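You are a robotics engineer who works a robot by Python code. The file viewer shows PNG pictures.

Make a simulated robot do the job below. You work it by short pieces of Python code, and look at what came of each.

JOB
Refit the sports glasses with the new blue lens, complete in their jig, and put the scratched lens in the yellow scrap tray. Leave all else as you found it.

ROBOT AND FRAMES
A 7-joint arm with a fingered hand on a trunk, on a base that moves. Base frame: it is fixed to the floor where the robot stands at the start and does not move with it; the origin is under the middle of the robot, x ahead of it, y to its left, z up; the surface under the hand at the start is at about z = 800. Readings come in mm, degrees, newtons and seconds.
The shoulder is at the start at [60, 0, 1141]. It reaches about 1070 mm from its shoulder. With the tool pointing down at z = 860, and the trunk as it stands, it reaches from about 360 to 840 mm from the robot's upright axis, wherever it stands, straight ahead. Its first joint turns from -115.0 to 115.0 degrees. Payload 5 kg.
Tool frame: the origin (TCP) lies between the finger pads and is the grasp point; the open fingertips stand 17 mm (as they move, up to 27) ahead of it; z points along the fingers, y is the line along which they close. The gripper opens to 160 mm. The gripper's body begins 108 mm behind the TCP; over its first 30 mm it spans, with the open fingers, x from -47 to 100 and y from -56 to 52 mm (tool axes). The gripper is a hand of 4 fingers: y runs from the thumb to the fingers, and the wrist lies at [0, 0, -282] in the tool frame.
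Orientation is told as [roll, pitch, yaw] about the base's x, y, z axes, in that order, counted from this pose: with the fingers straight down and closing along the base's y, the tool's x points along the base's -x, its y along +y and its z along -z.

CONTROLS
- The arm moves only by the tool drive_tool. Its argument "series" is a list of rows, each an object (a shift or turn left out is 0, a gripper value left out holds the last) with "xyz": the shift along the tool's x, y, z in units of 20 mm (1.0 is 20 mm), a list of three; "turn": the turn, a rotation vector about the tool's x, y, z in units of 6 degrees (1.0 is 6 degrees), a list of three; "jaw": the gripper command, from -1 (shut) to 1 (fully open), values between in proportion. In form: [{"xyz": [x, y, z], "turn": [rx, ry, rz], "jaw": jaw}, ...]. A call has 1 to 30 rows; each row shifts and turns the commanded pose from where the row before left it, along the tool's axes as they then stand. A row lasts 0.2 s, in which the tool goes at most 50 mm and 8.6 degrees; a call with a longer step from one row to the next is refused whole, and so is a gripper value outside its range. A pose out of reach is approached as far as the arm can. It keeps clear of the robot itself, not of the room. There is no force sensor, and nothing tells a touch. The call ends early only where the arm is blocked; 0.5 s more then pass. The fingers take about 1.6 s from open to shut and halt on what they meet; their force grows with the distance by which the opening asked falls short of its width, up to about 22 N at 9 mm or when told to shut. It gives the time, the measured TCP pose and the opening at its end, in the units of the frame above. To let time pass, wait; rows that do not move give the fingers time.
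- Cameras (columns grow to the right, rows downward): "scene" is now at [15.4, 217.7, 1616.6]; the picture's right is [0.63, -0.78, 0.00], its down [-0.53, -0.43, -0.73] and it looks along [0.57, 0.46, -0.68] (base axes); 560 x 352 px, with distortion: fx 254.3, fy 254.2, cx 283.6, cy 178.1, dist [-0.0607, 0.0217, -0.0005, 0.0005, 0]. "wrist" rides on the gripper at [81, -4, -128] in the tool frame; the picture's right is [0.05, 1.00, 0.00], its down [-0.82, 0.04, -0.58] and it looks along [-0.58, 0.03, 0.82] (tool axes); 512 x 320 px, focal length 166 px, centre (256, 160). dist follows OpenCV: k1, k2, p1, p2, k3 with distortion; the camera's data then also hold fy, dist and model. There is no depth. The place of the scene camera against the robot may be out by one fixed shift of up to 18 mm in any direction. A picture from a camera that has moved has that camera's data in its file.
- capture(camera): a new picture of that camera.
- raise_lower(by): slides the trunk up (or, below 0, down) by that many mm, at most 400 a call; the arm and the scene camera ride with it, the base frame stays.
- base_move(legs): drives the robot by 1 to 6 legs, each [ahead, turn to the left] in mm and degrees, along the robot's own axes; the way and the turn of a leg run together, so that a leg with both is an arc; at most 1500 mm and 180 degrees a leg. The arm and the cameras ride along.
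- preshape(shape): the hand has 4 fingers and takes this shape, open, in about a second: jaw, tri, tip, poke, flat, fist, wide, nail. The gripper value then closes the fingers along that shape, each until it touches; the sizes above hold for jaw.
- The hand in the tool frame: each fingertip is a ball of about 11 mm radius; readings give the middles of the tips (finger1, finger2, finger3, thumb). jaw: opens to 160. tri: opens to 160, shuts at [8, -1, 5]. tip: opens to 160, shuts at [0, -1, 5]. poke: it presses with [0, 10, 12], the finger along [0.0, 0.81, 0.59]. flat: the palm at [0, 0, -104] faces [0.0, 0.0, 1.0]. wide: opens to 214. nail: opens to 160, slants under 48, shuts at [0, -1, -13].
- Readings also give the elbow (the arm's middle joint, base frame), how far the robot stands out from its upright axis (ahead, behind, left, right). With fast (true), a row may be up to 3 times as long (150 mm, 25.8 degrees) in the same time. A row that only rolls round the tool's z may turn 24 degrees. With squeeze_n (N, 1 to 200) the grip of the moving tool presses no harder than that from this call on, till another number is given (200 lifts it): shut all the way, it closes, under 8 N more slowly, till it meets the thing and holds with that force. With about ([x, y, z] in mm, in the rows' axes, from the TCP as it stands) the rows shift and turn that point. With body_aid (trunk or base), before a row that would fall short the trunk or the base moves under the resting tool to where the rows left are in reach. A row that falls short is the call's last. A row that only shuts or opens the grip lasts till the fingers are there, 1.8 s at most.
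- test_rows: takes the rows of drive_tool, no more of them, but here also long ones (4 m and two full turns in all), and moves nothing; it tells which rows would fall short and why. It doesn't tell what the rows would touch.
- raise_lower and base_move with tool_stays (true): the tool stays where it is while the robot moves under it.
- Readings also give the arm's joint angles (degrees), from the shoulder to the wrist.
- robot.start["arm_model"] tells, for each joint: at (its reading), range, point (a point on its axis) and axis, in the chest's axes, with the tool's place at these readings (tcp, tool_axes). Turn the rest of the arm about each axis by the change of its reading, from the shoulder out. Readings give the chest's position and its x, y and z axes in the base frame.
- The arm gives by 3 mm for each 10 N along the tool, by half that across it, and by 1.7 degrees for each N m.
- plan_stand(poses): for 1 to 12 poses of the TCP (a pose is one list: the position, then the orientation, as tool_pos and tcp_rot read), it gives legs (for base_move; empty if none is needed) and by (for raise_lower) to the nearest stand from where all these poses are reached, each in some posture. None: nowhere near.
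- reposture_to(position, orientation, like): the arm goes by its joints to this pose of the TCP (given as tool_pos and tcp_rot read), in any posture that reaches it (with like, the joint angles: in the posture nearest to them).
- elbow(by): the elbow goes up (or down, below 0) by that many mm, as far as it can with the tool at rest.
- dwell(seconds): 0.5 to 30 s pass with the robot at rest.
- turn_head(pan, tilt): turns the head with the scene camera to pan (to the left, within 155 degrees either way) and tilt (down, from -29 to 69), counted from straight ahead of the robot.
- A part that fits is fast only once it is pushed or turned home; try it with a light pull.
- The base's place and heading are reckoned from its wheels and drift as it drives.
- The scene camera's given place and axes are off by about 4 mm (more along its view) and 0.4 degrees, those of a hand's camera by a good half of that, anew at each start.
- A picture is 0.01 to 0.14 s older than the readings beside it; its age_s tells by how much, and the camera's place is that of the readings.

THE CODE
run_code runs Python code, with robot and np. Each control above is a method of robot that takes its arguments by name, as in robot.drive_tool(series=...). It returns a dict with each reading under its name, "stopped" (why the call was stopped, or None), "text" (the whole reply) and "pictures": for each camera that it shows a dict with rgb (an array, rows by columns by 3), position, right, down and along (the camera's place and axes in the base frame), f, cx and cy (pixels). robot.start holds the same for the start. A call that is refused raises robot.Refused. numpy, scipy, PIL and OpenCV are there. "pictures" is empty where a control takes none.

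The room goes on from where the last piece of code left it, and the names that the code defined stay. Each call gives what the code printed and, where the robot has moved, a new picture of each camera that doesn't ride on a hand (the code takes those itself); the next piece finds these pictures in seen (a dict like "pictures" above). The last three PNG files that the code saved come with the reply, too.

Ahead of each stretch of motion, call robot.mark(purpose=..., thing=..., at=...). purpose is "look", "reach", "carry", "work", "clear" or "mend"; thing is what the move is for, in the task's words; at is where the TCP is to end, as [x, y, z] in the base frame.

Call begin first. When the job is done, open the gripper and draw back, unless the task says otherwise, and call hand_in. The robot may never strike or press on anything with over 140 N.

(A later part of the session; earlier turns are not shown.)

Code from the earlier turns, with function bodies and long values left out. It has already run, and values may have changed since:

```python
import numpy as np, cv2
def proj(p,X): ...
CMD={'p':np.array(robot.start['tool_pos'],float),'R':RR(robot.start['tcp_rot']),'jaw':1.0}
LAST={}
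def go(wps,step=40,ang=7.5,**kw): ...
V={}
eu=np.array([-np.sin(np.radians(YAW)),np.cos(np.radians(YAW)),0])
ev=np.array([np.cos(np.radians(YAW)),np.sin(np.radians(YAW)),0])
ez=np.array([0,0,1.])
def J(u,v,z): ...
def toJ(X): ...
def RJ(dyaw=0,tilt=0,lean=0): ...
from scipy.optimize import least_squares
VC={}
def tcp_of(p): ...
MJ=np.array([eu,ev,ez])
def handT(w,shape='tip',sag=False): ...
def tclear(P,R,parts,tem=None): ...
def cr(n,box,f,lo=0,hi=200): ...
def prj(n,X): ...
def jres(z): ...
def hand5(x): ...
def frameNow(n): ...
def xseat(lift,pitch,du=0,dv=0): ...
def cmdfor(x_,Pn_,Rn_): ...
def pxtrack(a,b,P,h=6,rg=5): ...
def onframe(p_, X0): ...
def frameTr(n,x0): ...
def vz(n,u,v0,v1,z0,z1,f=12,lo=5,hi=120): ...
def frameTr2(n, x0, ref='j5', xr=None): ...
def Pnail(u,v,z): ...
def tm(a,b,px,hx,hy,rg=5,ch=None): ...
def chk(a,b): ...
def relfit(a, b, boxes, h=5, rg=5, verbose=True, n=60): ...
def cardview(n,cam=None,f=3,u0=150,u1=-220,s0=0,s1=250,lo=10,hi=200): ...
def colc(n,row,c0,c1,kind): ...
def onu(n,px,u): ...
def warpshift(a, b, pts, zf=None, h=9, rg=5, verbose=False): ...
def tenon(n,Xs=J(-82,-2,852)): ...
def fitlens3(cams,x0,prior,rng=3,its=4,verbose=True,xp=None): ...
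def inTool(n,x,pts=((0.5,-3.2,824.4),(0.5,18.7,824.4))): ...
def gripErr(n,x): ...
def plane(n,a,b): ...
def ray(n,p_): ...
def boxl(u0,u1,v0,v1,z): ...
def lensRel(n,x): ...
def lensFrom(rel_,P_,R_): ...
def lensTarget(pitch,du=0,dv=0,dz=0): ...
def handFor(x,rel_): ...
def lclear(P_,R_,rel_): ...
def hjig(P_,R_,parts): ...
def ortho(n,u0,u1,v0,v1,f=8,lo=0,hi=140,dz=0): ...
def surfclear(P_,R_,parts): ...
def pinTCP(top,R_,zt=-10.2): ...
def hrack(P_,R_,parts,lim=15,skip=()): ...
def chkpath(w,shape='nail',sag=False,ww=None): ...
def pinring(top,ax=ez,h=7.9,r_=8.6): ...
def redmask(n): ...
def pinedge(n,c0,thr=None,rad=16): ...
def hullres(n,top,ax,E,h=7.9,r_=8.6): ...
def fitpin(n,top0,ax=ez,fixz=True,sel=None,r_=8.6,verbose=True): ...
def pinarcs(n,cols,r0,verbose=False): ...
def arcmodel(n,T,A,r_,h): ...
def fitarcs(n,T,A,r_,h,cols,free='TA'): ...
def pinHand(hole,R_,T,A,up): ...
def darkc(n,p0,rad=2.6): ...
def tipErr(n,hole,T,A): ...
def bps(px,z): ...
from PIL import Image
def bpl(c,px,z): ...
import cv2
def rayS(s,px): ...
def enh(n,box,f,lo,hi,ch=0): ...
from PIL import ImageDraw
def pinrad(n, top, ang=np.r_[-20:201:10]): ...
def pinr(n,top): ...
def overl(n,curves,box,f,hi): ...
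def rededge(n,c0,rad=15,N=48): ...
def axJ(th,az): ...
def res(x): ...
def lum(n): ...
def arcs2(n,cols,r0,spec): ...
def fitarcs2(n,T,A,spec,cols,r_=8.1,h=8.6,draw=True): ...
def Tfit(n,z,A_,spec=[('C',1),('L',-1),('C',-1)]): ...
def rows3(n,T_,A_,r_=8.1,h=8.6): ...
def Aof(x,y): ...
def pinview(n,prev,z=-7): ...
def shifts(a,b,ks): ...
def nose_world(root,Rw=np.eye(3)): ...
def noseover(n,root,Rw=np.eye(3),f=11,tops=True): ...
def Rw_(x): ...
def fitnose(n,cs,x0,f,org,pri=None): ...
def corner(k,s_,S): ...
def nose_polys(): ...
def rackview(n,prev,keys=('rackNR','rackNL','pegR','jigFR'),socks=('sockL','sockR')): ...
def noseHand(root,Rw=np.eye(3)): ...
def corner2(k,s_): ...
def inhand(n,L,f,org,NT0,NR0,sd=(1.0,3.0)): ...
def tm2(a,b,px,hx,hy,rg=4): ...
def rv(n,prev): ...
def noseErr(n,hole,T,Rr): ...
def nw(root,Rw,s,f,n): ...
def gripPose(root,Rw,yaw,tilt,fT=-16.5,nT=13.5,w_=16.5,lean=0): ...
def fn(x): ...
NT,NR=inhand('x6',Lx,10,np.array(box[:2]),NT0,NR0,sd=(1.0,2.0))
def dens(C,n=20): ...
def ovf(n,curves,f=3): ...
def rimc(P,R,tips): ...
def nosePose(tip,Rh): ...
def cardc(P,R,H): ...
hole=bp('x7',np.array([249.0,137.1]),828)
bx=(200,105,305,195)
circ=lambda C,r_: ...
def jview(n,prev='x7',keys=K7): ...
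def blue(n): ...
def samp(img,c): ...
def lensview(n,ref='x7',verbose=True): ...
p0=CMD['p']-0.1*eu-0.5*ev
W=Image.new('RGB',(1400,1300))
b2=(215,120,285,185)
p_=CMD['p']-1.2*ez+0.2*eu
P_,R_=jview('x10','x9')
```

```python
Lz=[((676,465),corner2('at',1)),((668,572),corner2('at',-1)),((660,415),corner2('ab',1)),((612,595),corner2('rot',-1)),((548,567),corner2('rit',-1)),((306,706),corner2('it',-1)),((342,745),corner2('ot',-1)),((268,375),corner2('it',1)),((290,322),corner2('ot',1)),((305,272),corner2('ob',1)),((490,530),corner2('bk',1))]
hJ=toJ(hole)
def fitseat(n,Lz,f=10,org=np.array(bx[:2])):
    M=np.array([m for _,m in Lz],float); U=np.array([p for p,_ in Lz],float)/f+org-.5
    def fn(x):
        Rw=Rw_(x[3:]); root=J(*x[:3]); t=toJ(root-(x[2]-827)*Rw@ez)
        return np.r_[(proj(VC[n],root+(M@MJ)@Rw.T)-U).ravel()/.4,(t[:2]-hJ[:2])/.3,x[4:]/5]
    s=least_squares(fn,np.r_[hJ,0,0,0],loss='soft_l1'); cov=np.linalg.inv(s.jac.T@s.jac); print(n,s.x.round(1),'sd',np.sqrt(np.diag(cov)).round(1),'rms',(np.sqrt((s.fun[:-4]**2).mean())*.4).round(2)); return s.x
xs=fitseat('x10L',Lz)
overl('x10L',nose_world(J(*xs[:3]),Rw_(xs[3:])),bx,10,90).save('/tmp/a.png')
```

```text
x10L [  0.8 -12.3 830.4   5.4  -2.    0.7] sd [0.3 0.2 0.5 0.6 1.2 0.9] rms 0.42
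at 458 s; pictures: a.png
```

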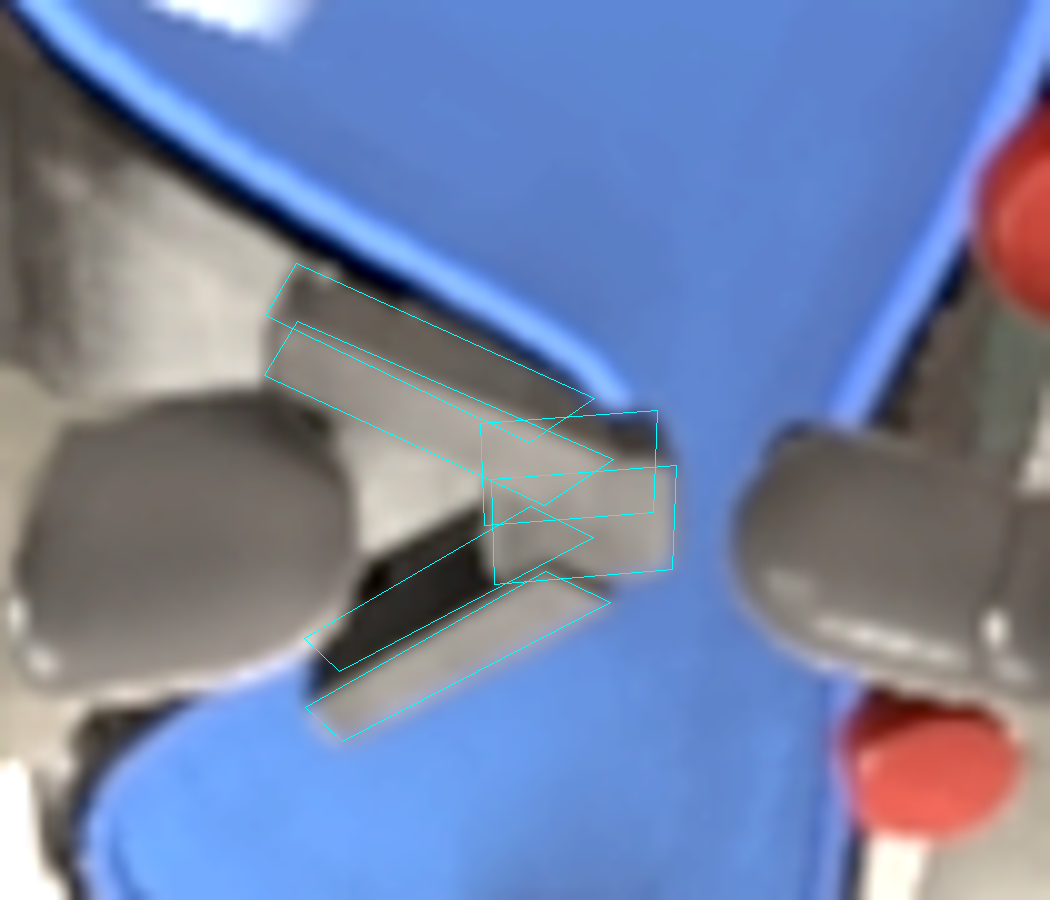

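```python
p_=CMD['p']+2.5*ev+0.5*eu+0.5*ez
robot.mark(purpose='work',thing='nose piece',at=[float(x) for x in p_])
r=go([(CMD['p']*.5+p_*.5,CMD['R'],24/80-1,50),(p_,CMD['R'],20/80-1,50),(p_,CMD['R'],15/80-1,50)],squeeze_n=4)
P_,R_=jview('x11','x10'); lensview('x11')
overl('x11L',nose_world(J(0.8,-12.3,830.4)),bx,10,90).save('/tmp/a.png'); cr('x11',bx,10,0,90).save('/tmp/b.png')
```

```text
t 460.0 pos [419.1, 344.0, 829.5] rot [6.1, 0.1, -75.8] w 17.3 stop None | cmd [420.8 340.8 828.6] [  6.    0.  -75.5]
  tips [[30.0, 108.0, -1.4], [-0.3, 17.8, -12.9], [-29.3, 106.0, -1.6], [0.1, -22.0, -14.4]] q [-46.5, 34.3, -1.2, 117.6, -13.2, 26.7, 30.3] chest [0.5, -0.2, 1141.2]
std 3.0100010507559802
x11 cam [381.5 416.9 954.8] in tool [  80.1   -5.2 -126.4]
x11 tcp [  1.2  -7.8 828.6] act-cmd [ 2.2 -1.1 -0. ] rms 0.13
{'jigFR': [0.09, 0.03], 'jigNR': [-0.2, -0.11], 'wallNL': [0.15, 0.04], 'wFL': [-0.1, -0.2], 'pinL': [-0.15, 0.07], 'frameR': [0.13, 0.13]}
x11 lens-based shift [0.12 0.48 0.58] turn [ 0.15  0.22 -0.13] rms 0.64
at 460 s; pictures: scene, a.png, b.png
```

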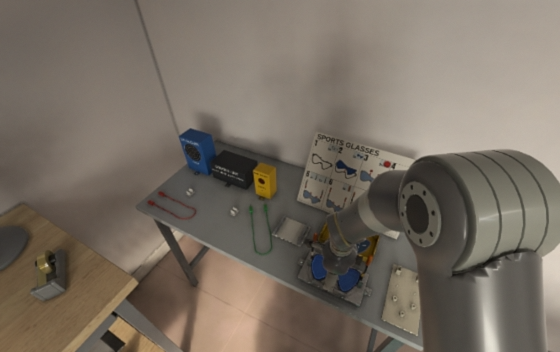

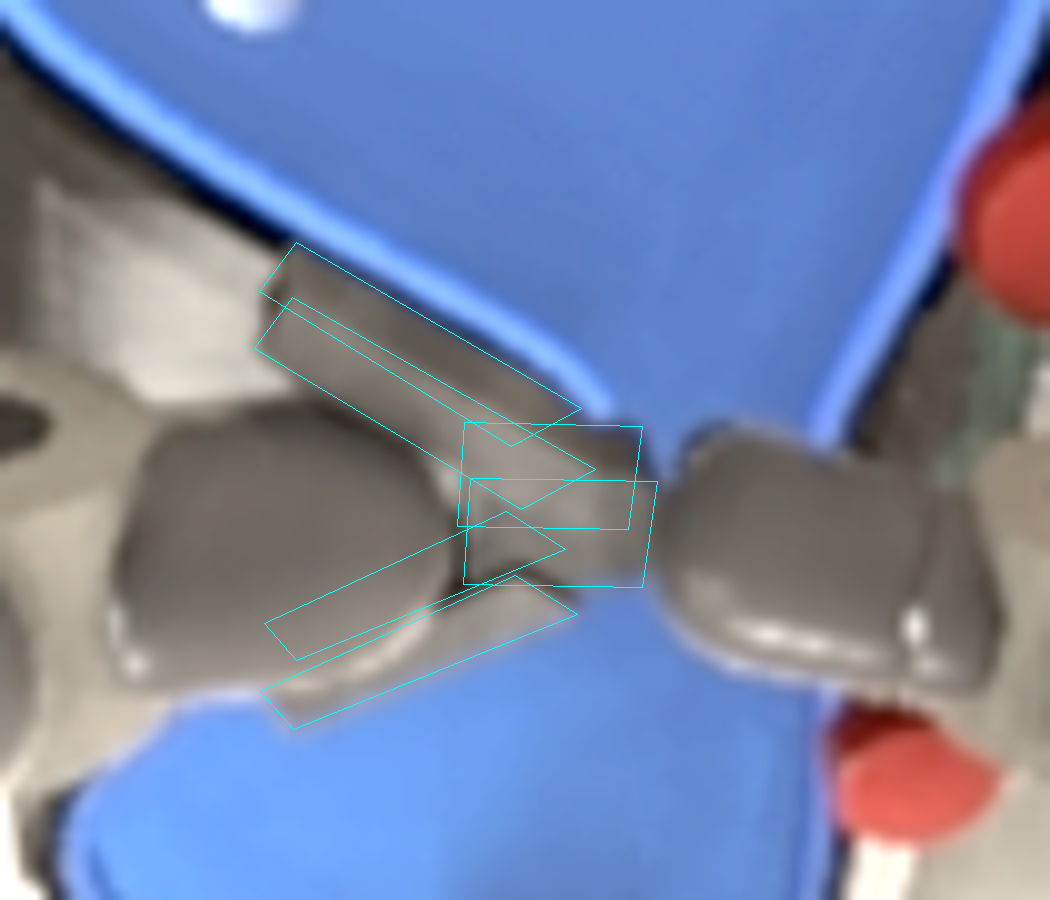

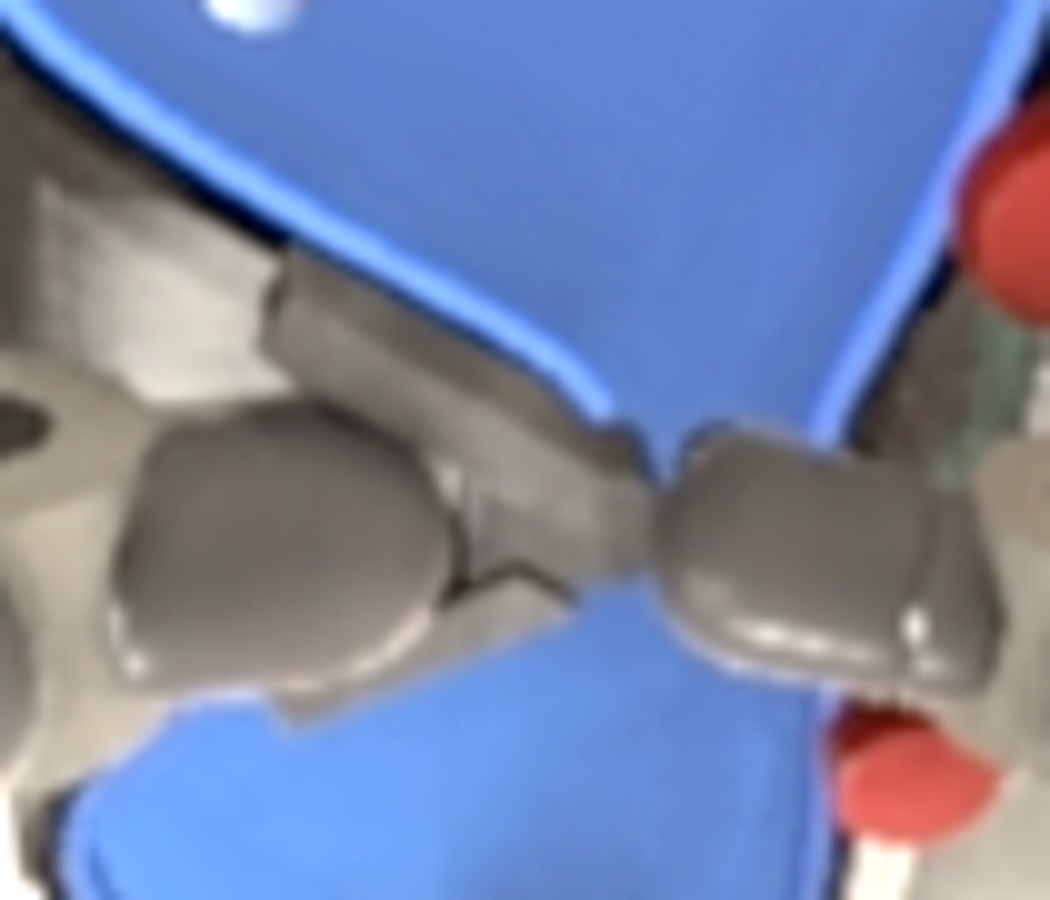

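```python
Rp=RJ(2.5,1.5,0); off=2.6*eu-0.3*ev+1.0*ez
fb=J(0.85,-9.8,857.5); Pp=fb-Rp@np.array([0,10.3,-12]); print(toJ(Pp))
H=handT(0,'nail',True); Pq=Pp-12*ez; print(tclear(Pq,Rp,H),hjig(Pq,Rp,H),surfclear(Pq,Rp,H))
p_=CMD['p'].copy()
w=[(p_,CMD['R'],21/80-1,50),(p_,CMD['R'],26/80-1,50),(p_+6*ez,CMD['R'],None,50),(p_+14*ez-1*ev,CMD['R'],None,50),(Pp-off+2*ez+6*ev,RJ(2.5,3.5,0),18/80-1,50),(Pp-off+1*ez,Rp,8/80-1,50),(Pp-off,Rp,-1,50)]
print([min(tclear(a+off,b,H).values()) for a,b,_,_ in w])
robot.mark(purpose='reach',thing='nose piece',at=[float(x) for x in Pp])
r=go(w,squeeze_n=200)
P_,R_=jview('x12','x8'); lensview('x12')
overl('x12L',nose_world(J(0.8,-12.3,830.4)),bx,10,90).save('/tmp/a.png'); cr('x12',bx,10,0,90).save('/tmp/b.png')
P_,R_=tcp_of(VC['x12L']); print([toJ(P_+R_@np.array(t_)).round(1) for t_ in LAST['fingertips']])
```

```text
[  0.41457614 -19.77284609 845.23448953]
{'cam': 9.6, 'rod': 16.0, 'body': 25.1, 'thumb': 68.3, 'f2': 62.7, 'f1': 34.0, 'f3': 38.5} {'thumb': ('nw', 6.3), 'f2': ('plN', 15.5), 'f1': ('tray', 8.2), 'f3': ('tray', 5.6)} {'thumb': {'lens': np.float64(15.6), 'at': [-0.0, -33.0, 847.0], 'boss': np.float64(13.5), 'pin': np.float64(56.7)}, 'f2': {'lens': np.float64(9.6), 'at': [1.0, -10.0, 846.0], 'boss': np.float64(6.5), 'pin': np.float64(25.1)}}
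[6.1, 6.1, 6.1, 7.1, 7.8, 9.6, 9.6]
t 462.3 pos [405.3, 339.8, 846.2] rot [1.7, -0.1, -75.6] w 5.1 stop None | cmd [408.5 336.9 844.2] [  1.5   0.  -75.5]
  tips [[30.5, 123.3, -12.8], [0.4, 11.2, -11.5], [-29.0, 124.3, -14.2], [-0.4, -17.1, -14.1]] q [-43.6, 32.8, 1.7, 116.1, -12.7, 34.6, 25.1] chest [0.4, -0.2, 1141.3]
std 3.161287548242196
x12 cam [379.4 417.1 973.2] in tool [  81.1   -2.1 -127.3]
x12 tcp [  1.2 -19.9 845.2] act-cmd [ 3.4 -0.4  1. ] rms 0.18
{'jigFR': [-0.26, 0.14], 'jigNR': [0.02, 0.1], 'wallNL': [-0.03, 0.14], 'wFL': [0.12, 0.34], 'pinL': [-0.04, -0.4], 'k_lobeP': [0.02, -0.1], 'frameR': [0.09, -0.15]}
x12 lens-based shift [-0.19  0.27  0.39] turn [ 0.06  0.31 -0.08] rms 0.39
[array([ 36.6, 101.9, 862.1]), array([  1.8,  -8.8, 857.4]), array([-22.9, 105.4, 863.4]), array([ -0.2, -37.1, 859.2])]
at 462 s; pictures: scene, a.png, b.png
```

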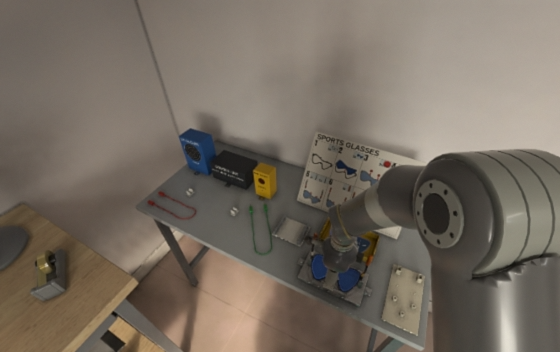

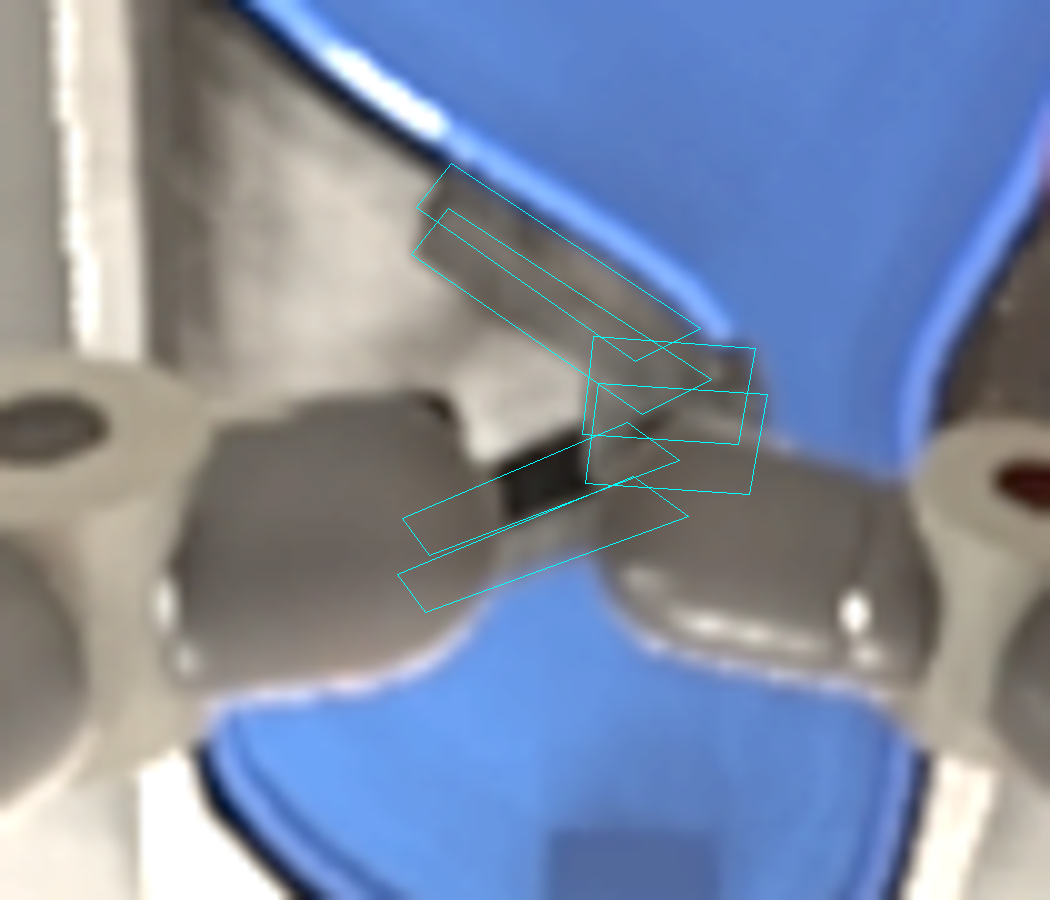

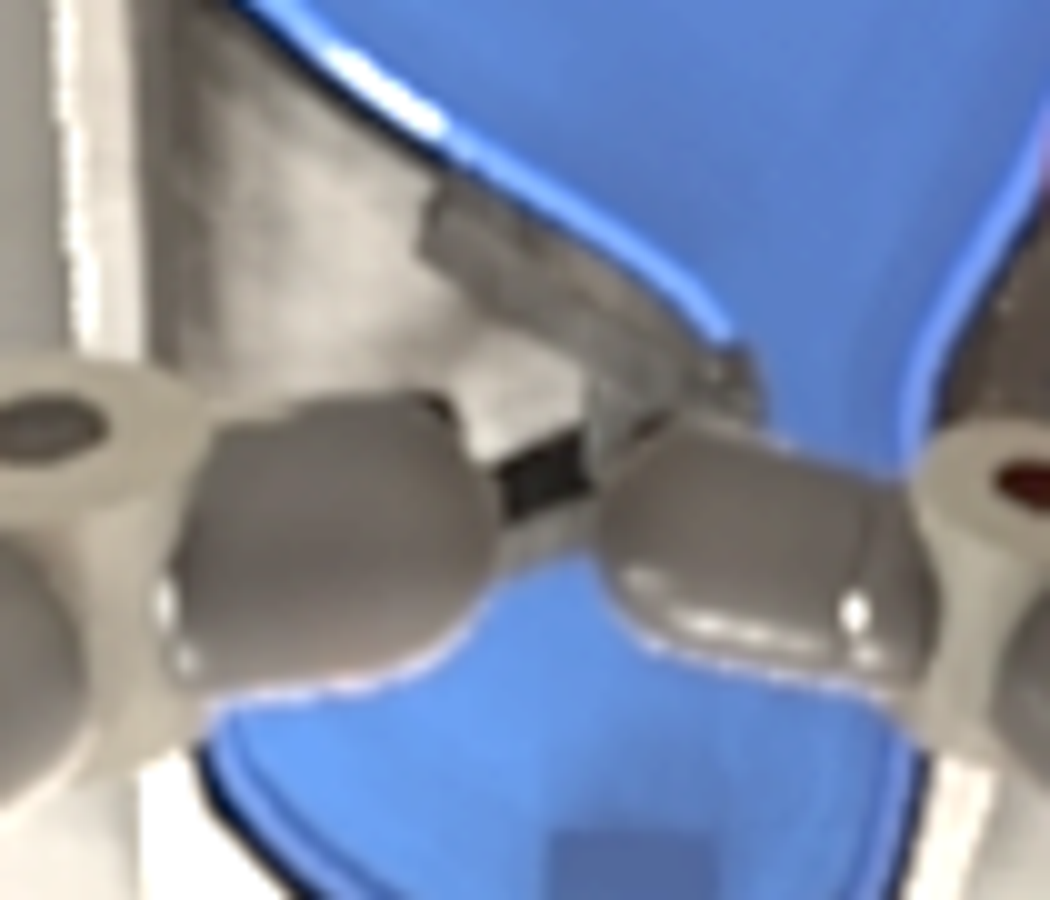

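```python
p0=CMD['p']-0.7*eu-0.4*ev
robot.mark(purpose='work',thing='nose piece',at=[float(x) for x in p0-8*ez])
r=go([(p0-4*ez,CMD['R'],None,50),(p0-7.5*ez,CMD['R'],None,50),(p0-10.5*ez,CMD['R'],None,50)])
P_,R_=jview('x13','x12'); P_,R_=lensview('x13'); print([toJ(P_+R_@np.array(t_)).round(1) for t_ in LAST['fingertips']])
overl('x13L',nose_world(J(0.8,-12.3,828)),bx,10,90).save('/tmp/a.png'); cr('x13',bx,10,0,90).save('/tmp/b.png')
```

```text
t 463.4 pos [407.5, 338.7, 837.3] rot [1.7, -0.1, -75.6] w 0.4 stop None | cmd [408.3 336.1 833.7] [  1.5   0.  -75.5]
  tips [[29.8, 112.1, -3.8], [0.0, 6.5, -13.8], [-29.4, 112.4, -4.9], [0.8, -10.8, -15.3]] q [-43.5, 33.8, 1.6, 116.2, -12.5, 33.2, 25.5] chest [0.4, -0.2, 1141.3]
std 3.268319501268264
x13 cam [379.4 417.4 963.7] in tool [  83.    -3.9 -126.7]
x13 tcp [  0.3 -20.  836.7] act-cmd [ 3.2 -0.2  3. ] rms 0.18
{'jigFR': [0.32, 0.16], 'jigNR': [-0.12, -0.03], 'wallNL': [0.27, -0.07], 'wFL': [-0.2, -0.27], 'pinL': [-0.04, -0.0], 'k_lobeP': [-0.02, 0.09], 'frameR': [-0.26, 0.12]}
x13 lens-based shift [-0.18  0.42  0.25] turn [-0.04  0.2   0.01] rms 0.4
[array([ 34.4,  91. , 844.1]), array([  0.3, -13.5, 851. ]), array([-24.7,  93.7, 845.2]), array([  0.4, -30.9, 851.9])]
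at 463 s; pictures: scene, a.png, b.png
```

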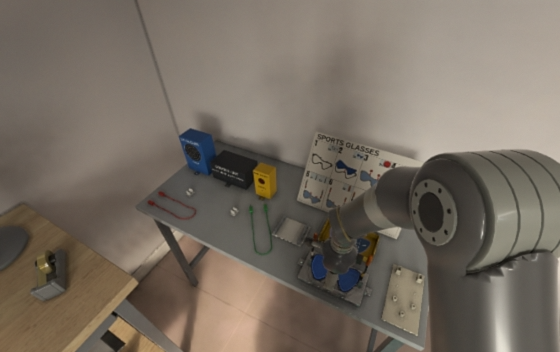

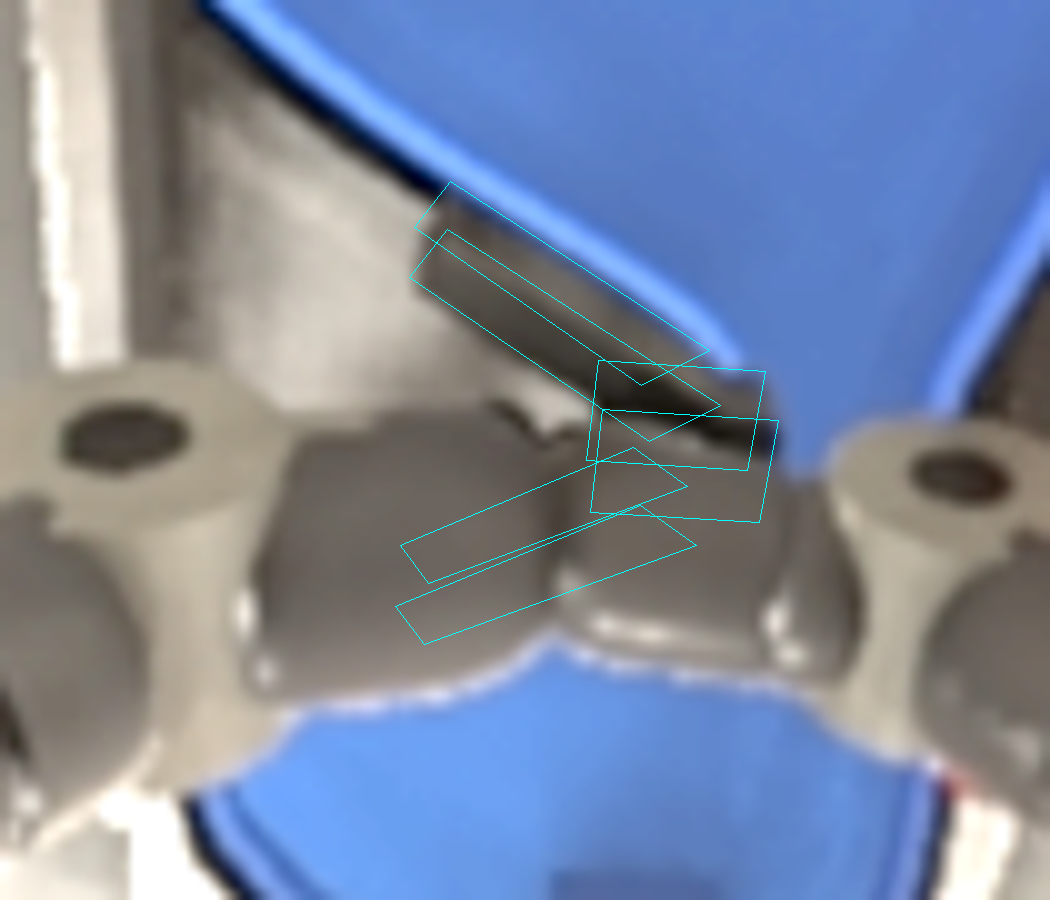

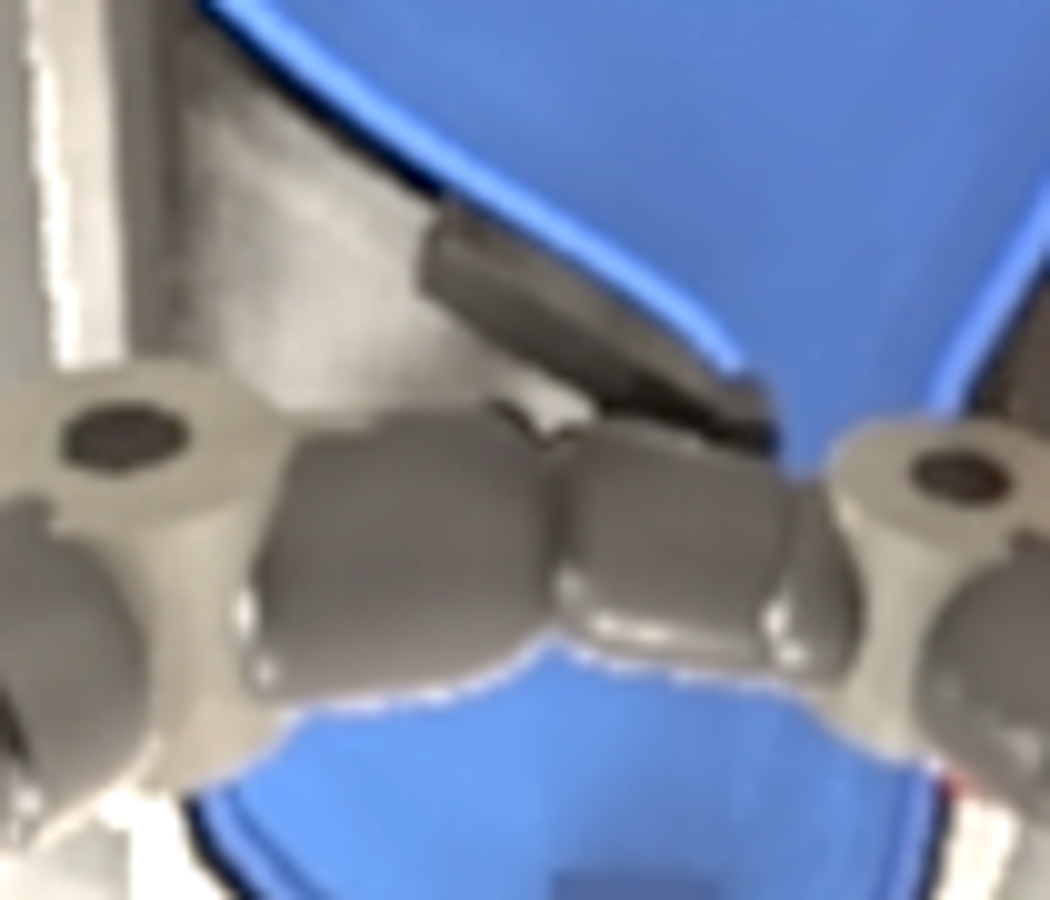

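```python
p0=CMD['p'].copy()
r=go([(p0-2.5*ez+0.8*ev+0.2*eu,CMD['R'],None,50),(p0-5*ez+1.5*ev+0.4*eu,CMD['R'],None,50),(p0-7*ez+1.8*ev+0.4*eu,CMD['R'],None,50)])
P_,R_=jview('x14','x13'); P_,R_=lensview('x14'); print([toJ(P_+R_@np.array(t_)).round(1) for t_ in LAST['fingertips']])
overl('x14L',nose_world(J(0.8,-12.3,828)),bx,10,90).save('/tmp/a.png'); cr('x14',bx,10,0,90).save('/tmp/b.png')
```

```text
t 464.2 pos [408.6, 340.1, 835.6] rot [1.9, -0.1, -75.6] w 0.4 stop None | cmd [409.9 336.9 826.7] [  1.5   0.  -75.5]
  tips [[29.9, 105.7, -0.4], [-0.3, 5.1, -14.6], [-29.9, 95.0, 4.1], [-0.3, -12.5, -15.4]] q [-43.5, 34.2, 1.5, 116.1, -12.4, 32.5, 25.7] chest [-0.8, -0.7, 1140.8]
std 3.14385806922936
x14 cam [379.3 416.3 963.1] in tool [  80.9   -5.2 -127.9]
x14 tcp [  0.1 -18.9 834.5] act-cmd [ 2.6 -0.8  7.8] rms 0.1
{'jigFL': [-0.06, 0.1], 'jigFR': [0.07, 0.18], 'jigNR': [-0.05, 0.02], 'wallNL': [-0.04, -0.13], 'wFL': [-0.06, 0.12], 'pinL': [0.1, -0.25], 'k_lobeP': [0.05, -0.01], 'frameR': [-0.04, 0.06]}
x14 lens-based shift [0.04 0.32 0.6 ] turn [ 0.13  0.13 -0.11] rms 0.4
[array([ 34.4,  85.8, 839.1]), array([ -0.1, -13.9, 849.9]), array([-25.8,  77.7, 834.1]), array([ -0.8, -31.5, 850.1])]
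at 464 s; pictures: scene, a.png, b.png
```

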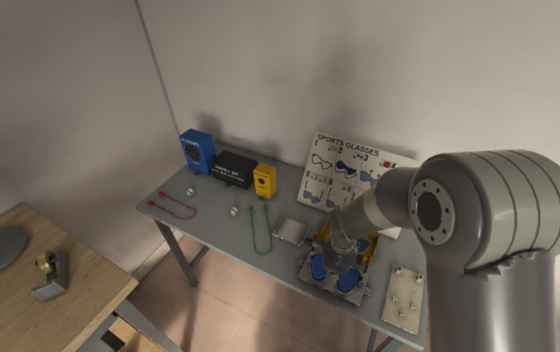

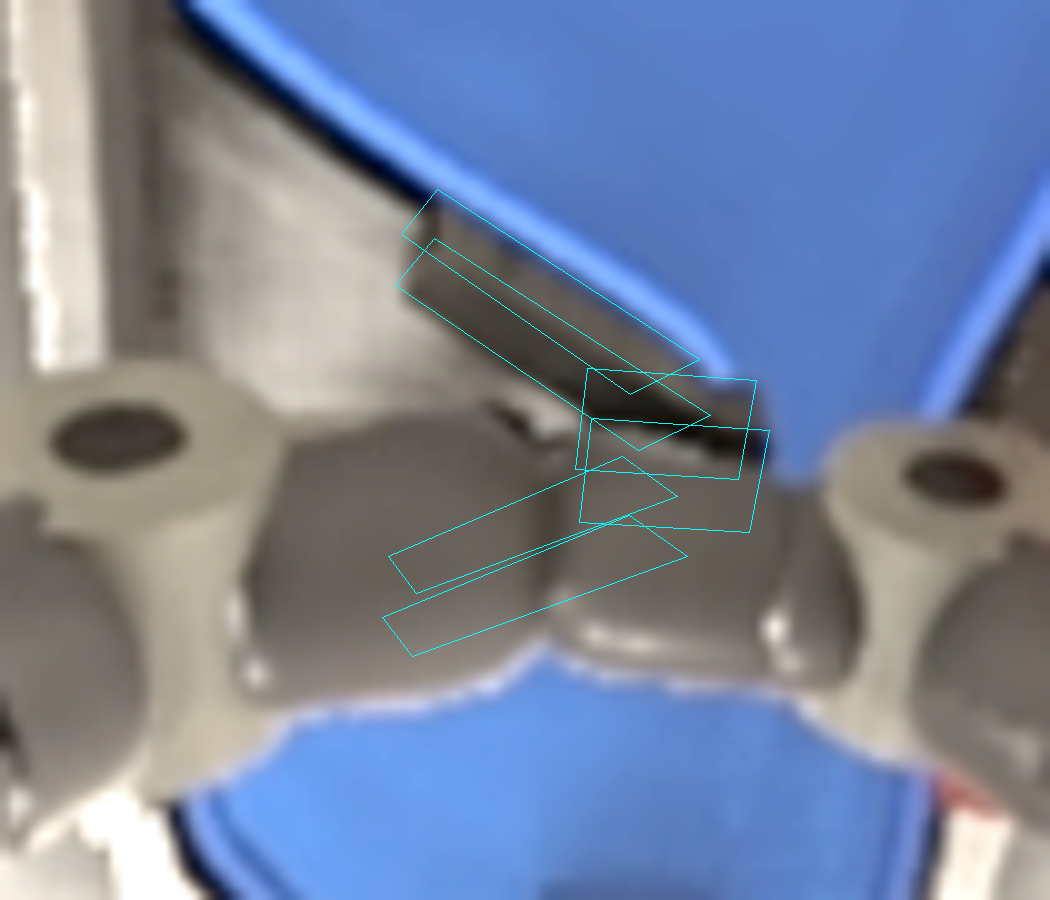

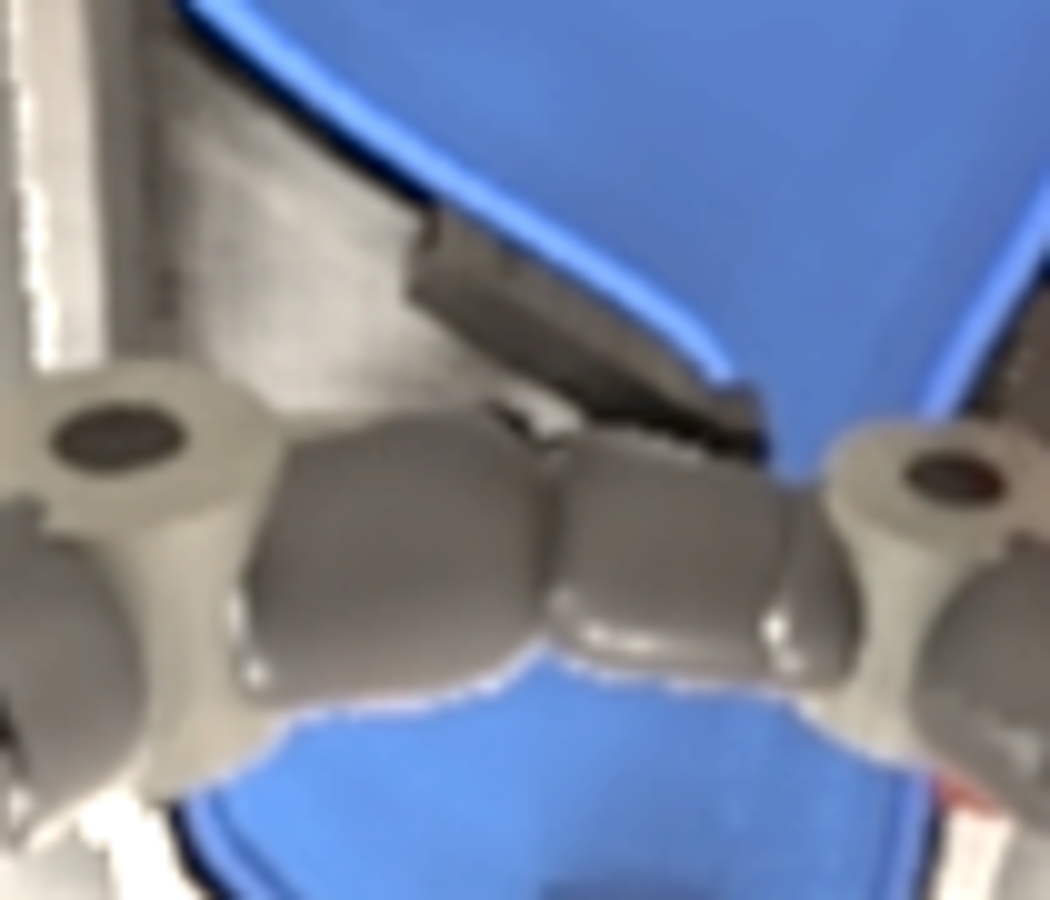

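```python
Rq=RJ(3,4.5,0); off=3.0*eu+0.0*ev+0.5*ez
Pq=J(1.3,-8.0,829.3); H=handT(16,'nail',True); print(tclear(Pq,Rq,H),hjig(Pq,Rq,H),rimc(Pq,Rq,[(30,95,4),(-30,95,4),(30,101,2.7),(-30,101,2.7),(-30,112,-4)]))
p0=CMD['p'].copy()
w=[(p0+6*ez,CMD['R'],None,50),(p0+13*ez,CMD['R'],None,50),(p0+17*ez+3*ev,RJ(2.7,2.5,0),12/80-1,50),(Pq-off+16*ez-3*ev,Rq,22/80-1,50),(Pq-off+15*ez,Rq,29/80-1,50)]
robot.mark(purpose='reach',thing='nose piece',at=[float(x) for x in Pq])
r=go(w)
P_,R_=jview('x15','x8'); P_,R_=lensview('x15'); print([toJ(P_+R_@np.array(t_)).round(1) for t_ in LAST['fingertips']])
overl('x15L',nose_world(J(0.8,-12.3,828)),bx,10,90).save('/tmp/a.png'); cr('x15',bx,10,0,90).save('/tmp/b.png')
```

```text
{'cam': 4.8, 'rod': 12.2, 'body': 24.0, 'thumb': 67.3, 'f2': 62.6, 'f1': 35.1, 'f3': 41.5} {'thumb': ('nw', 0.8), 'f2': ('fw', 12.2), 'f1': ('tray', -1.9), 'f3': ('tray', -4.2)} [-0.5 -3.1 -3.3 -4.1  4.8]
t 465.7 pos [418.4, 341.0, 845.9] rot [4.7, 0.0, -74.8] w 24.2 stop None | cmd [419.6 339.8 843.8] [  4.5   0.  -75. ]
  tips [[30.2, 124.6, -13.2], [-0.8, 25.0, -11.6], [-30.7, 123.5, -14.2], [0.0, -25.2, -14.8]] q [-44.7, 32.6, 0.3, 116.9, -13.4, 30.6, 26.8] chest [-0.5, 0.3, 1140.1]
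std 3.3050986838269694
x15 cam [383.5 415.5 972.4] in tool [  81.    -3.7 -127.2]
x15 tcp [  0.2  -8.  844.1] act-cmd [ 1.9 -0.   0.3] rms 0.28
{'jigFR': [-0.62, 0.21], 'jigNR': [0.17, 0.4], 'wallNL': [0.14, 0.2], 'wFL': [0.1, 0.21], 'pinL': [-0.17, -0.1], 'k_lobeP': [-0.04, -0.5], 'frameR': [0.26, -0.16]}
x15 lens-based shift [0.08 0.24 0.25] turn [-0.06  0.17 -0.22] rms 0.36
[array([ 37.1, 113.4, 868.2]), array([  0.7,  16.2, 858.1]), array([-23.7, 115.6, 868.8]), array([ -1.3, -34.1, 857. ])]
at 466 s; pictures: scene, a.png, b.png
```

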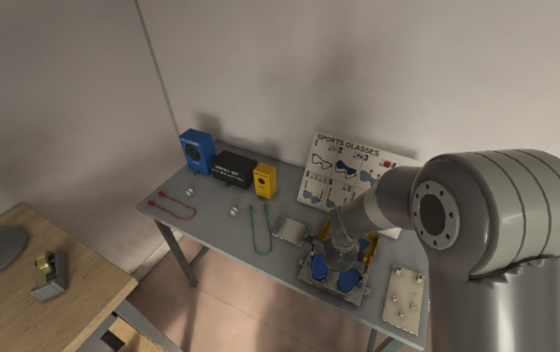

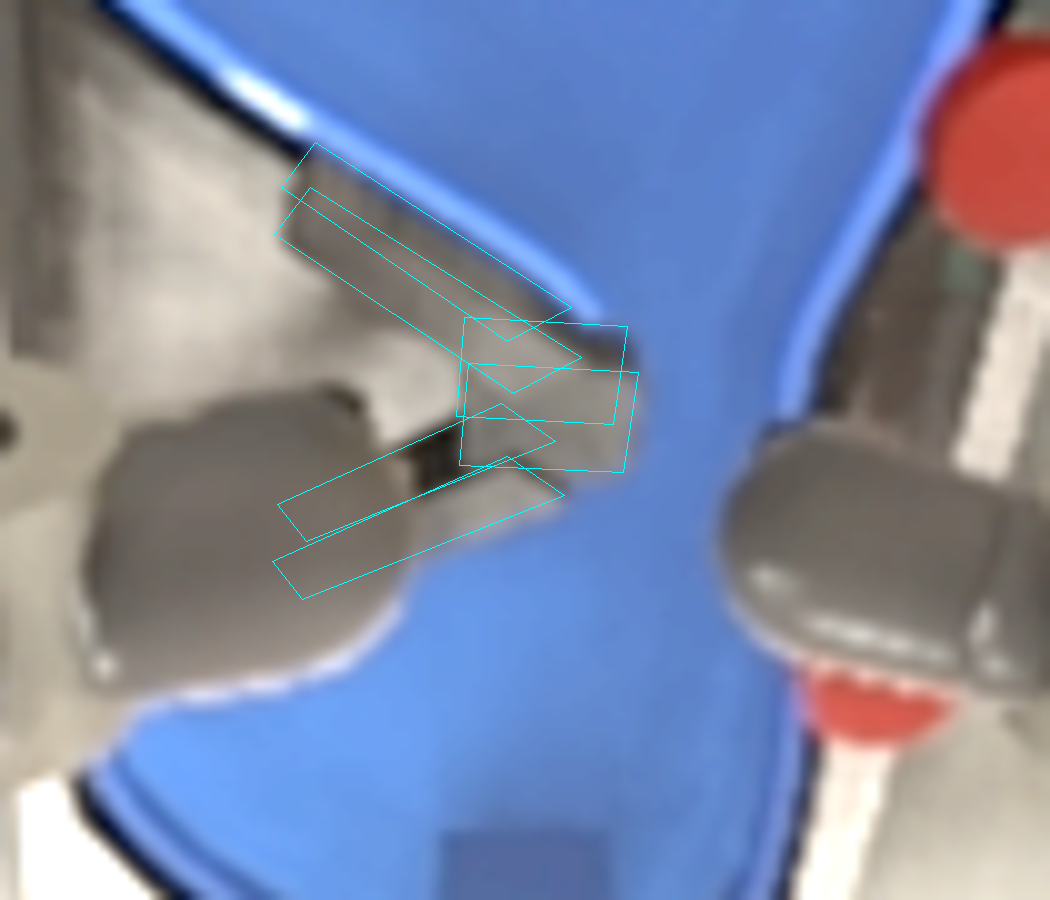

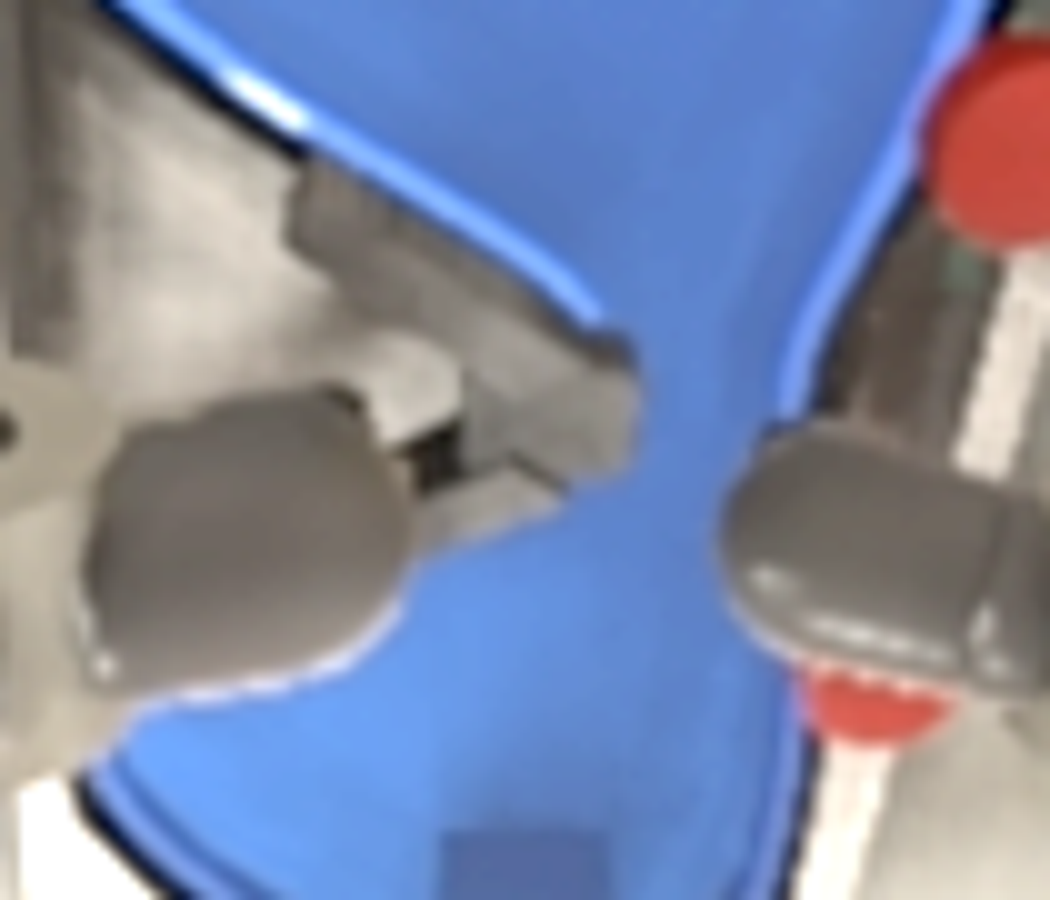

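```python
def noseimg(n,root,Rw=np.eye(3),nn=9.8,sx=np.arange(-26,26,.1),fy=np.arange(-27,20,.1)):
    G=root+(sx[:,None,None]*eu+fy[None,:,None]*ev+nn*ez)@Rw.T; U=proj(VC[n],G.reshape(-1,3)).reshape(G.shape[:2]+(2,)).astype(np.float32)
    im=cv2.remap(V[n]['rgb'].astype(np.float32),U[...,0],U[...,1],cv2.INTER_CUBIC)[::-1]; return np.clip(im/np.percentile(im,95),0,1)**.8*255
W=Image.new('RGB',(470*3,520*2))
for i,n_ in enumerate(['n2','x15L','x12L','n3','x10L','x11L']):
    im=Image.fromarray(noseimg(n_,J(0.8,-12.3,828)).astype('uint8')); d=ImageDraw.Draw(im)
    for C in nose_polys()[::2]: d.line([((c[1]+27)*10,(26-c[0])*10) for c in C],fill=(0,255,255))
    d.text((5,5),n_,fill=(255,255,0)); W.paste(im,((i%3)*470,(i//3)*520))
W.save('/tmp/a.png')
for n_ in ['n2','x15L','x12L','n3']: print(n_,toJ(VC[n_]['position']).round(1))
```

```text
n2 [ 81.9 -24.8 976. ]
x15L [ 79.6 -26.7 972.7]
x12L [ 81.3 -30.3 974.2]
n3 [ 80.8 -27.5 956.4]
at 466 s; pictures: a.png
```

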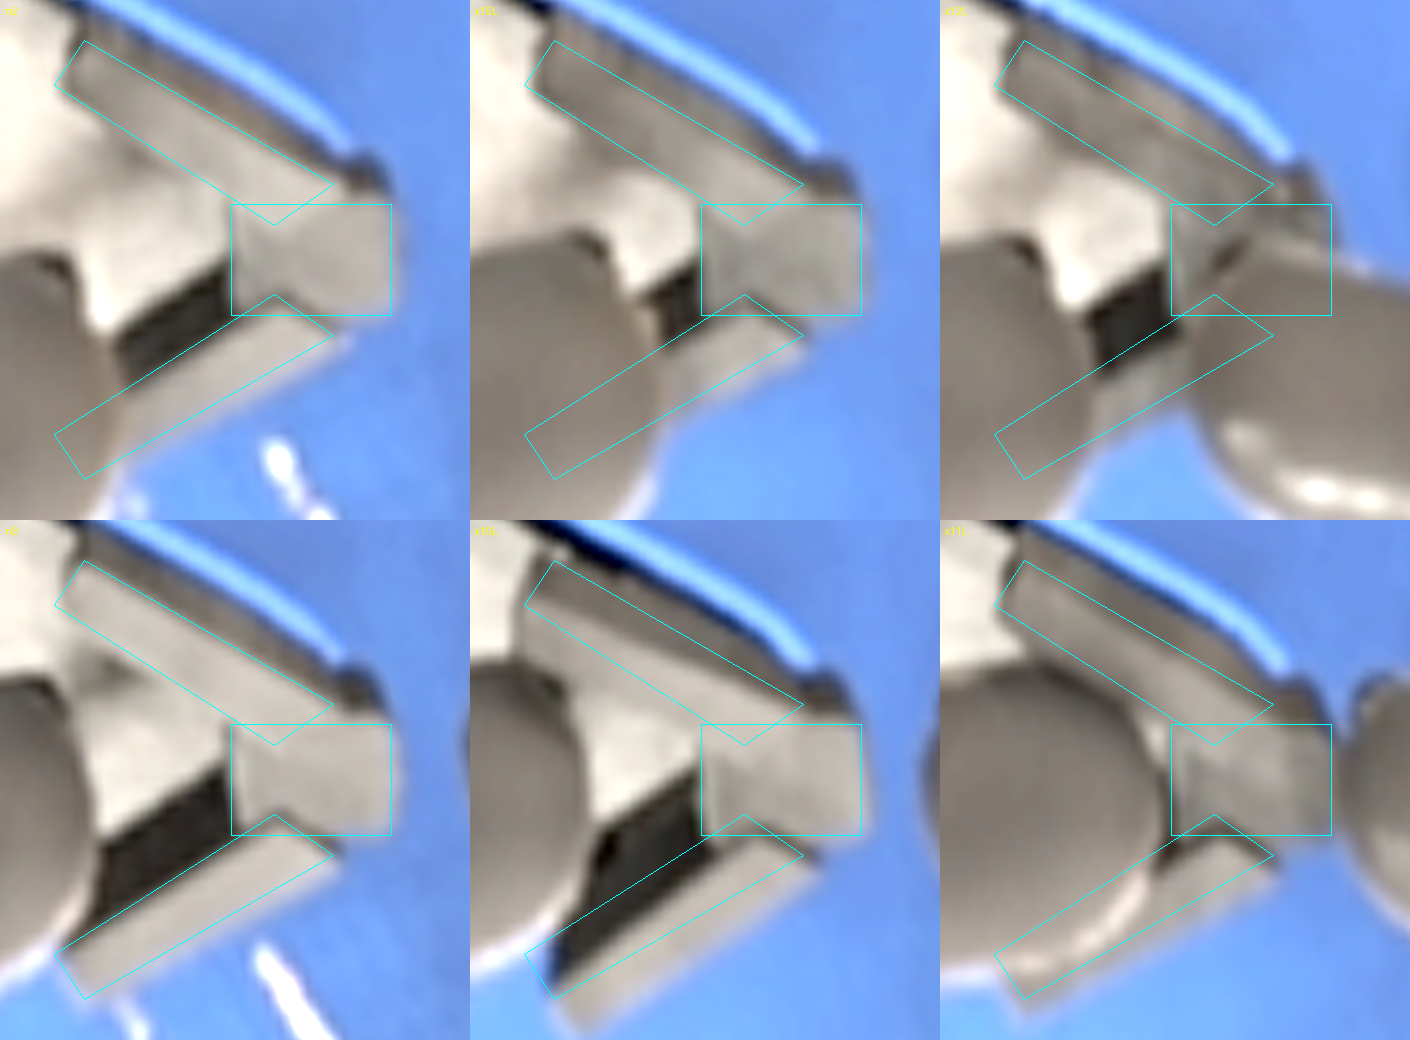

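```python
Rq=RJ(3.5,5,0); off=2.2*eu-0.3*ev+1.2*ez
Pq=J(2.0,-7.2,829.4); print(tclear(Pq,Rq,H),hjig(Pq,Rq,H))
robot.mark(purpose='reach',thing='nose piece',at=[float(x) for x in Pq])
r=go([(Pq-off+8*ez,Rq,None,50),(Pq-off+2.5*ez,Rq,None,50),(Pq-off,Rq,None,50)])
P_,R_=jview('x16','x10'); P_,R_=lensview('x16'); print([toJ(P_+R_@np.array(t_)).round(1) for t_ in LAST['fingertips']])
cr('x16',bx,10,0,90).save('/tmp/b.png')
```

```text
{'cam': 5.6, 'rod': 13.3, 'body': 23.4, 'thumb': 66.6, 'f2': 61.9, 'f1': 34.1, 'f3': 42.4} {'thumb': ('nw', 0.8), 'f2': ('fw', 12.5), 'f1': ('tray', -1.7), 'f3': ('tray', -3.9)}
t 466.6 pos [419.1, 343.6, 831.0] rot [5.1, 0.2, -74.8] w 28.7 stop None | cmd [420.4 341.5 828.2] [  5.    0.  -74.5]
  tips [[29.4, 122.0, -11.1], [-0.8, 25.0, -11.6], [-30.1, 124.9, -15.4], [0.3, -26.8, -13.9]] q [-45.0, 34.5, 0.1, 116.9, -12.9, 28.0, 28.0] chest [-0.5, 0.3, 1140.1]
std 3.2738204591586357
x16 cam [381.4 417.5 957. ] in tool [  81.6   -5.8 -126.7]
x16 tcp [  1.8  -7.5 829.1] act-cmd [ 2.  -0.6  0.9] rms 0.09
{'jigNR': [-0.22, -0.05], 'wallNL': [0.08, -0.06], 'wFL': [-0.06, 0.03], 'pinL': [-0.02, -0.02], 'frameR': [0.02, 0.09]}
x16 lens-based shift [0.15 0.43 0.59] turn [-0.07  0.13 -0.15] rms 0.71
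[array([ 37.9, 111.6, 852.1]), array([  2.4,  16.7, 843.5]), array([-21.4, 117.4, 856.2]), array([  0.6, -35. , 841.1])]
at 467 s; pictures: scene, b.png
```

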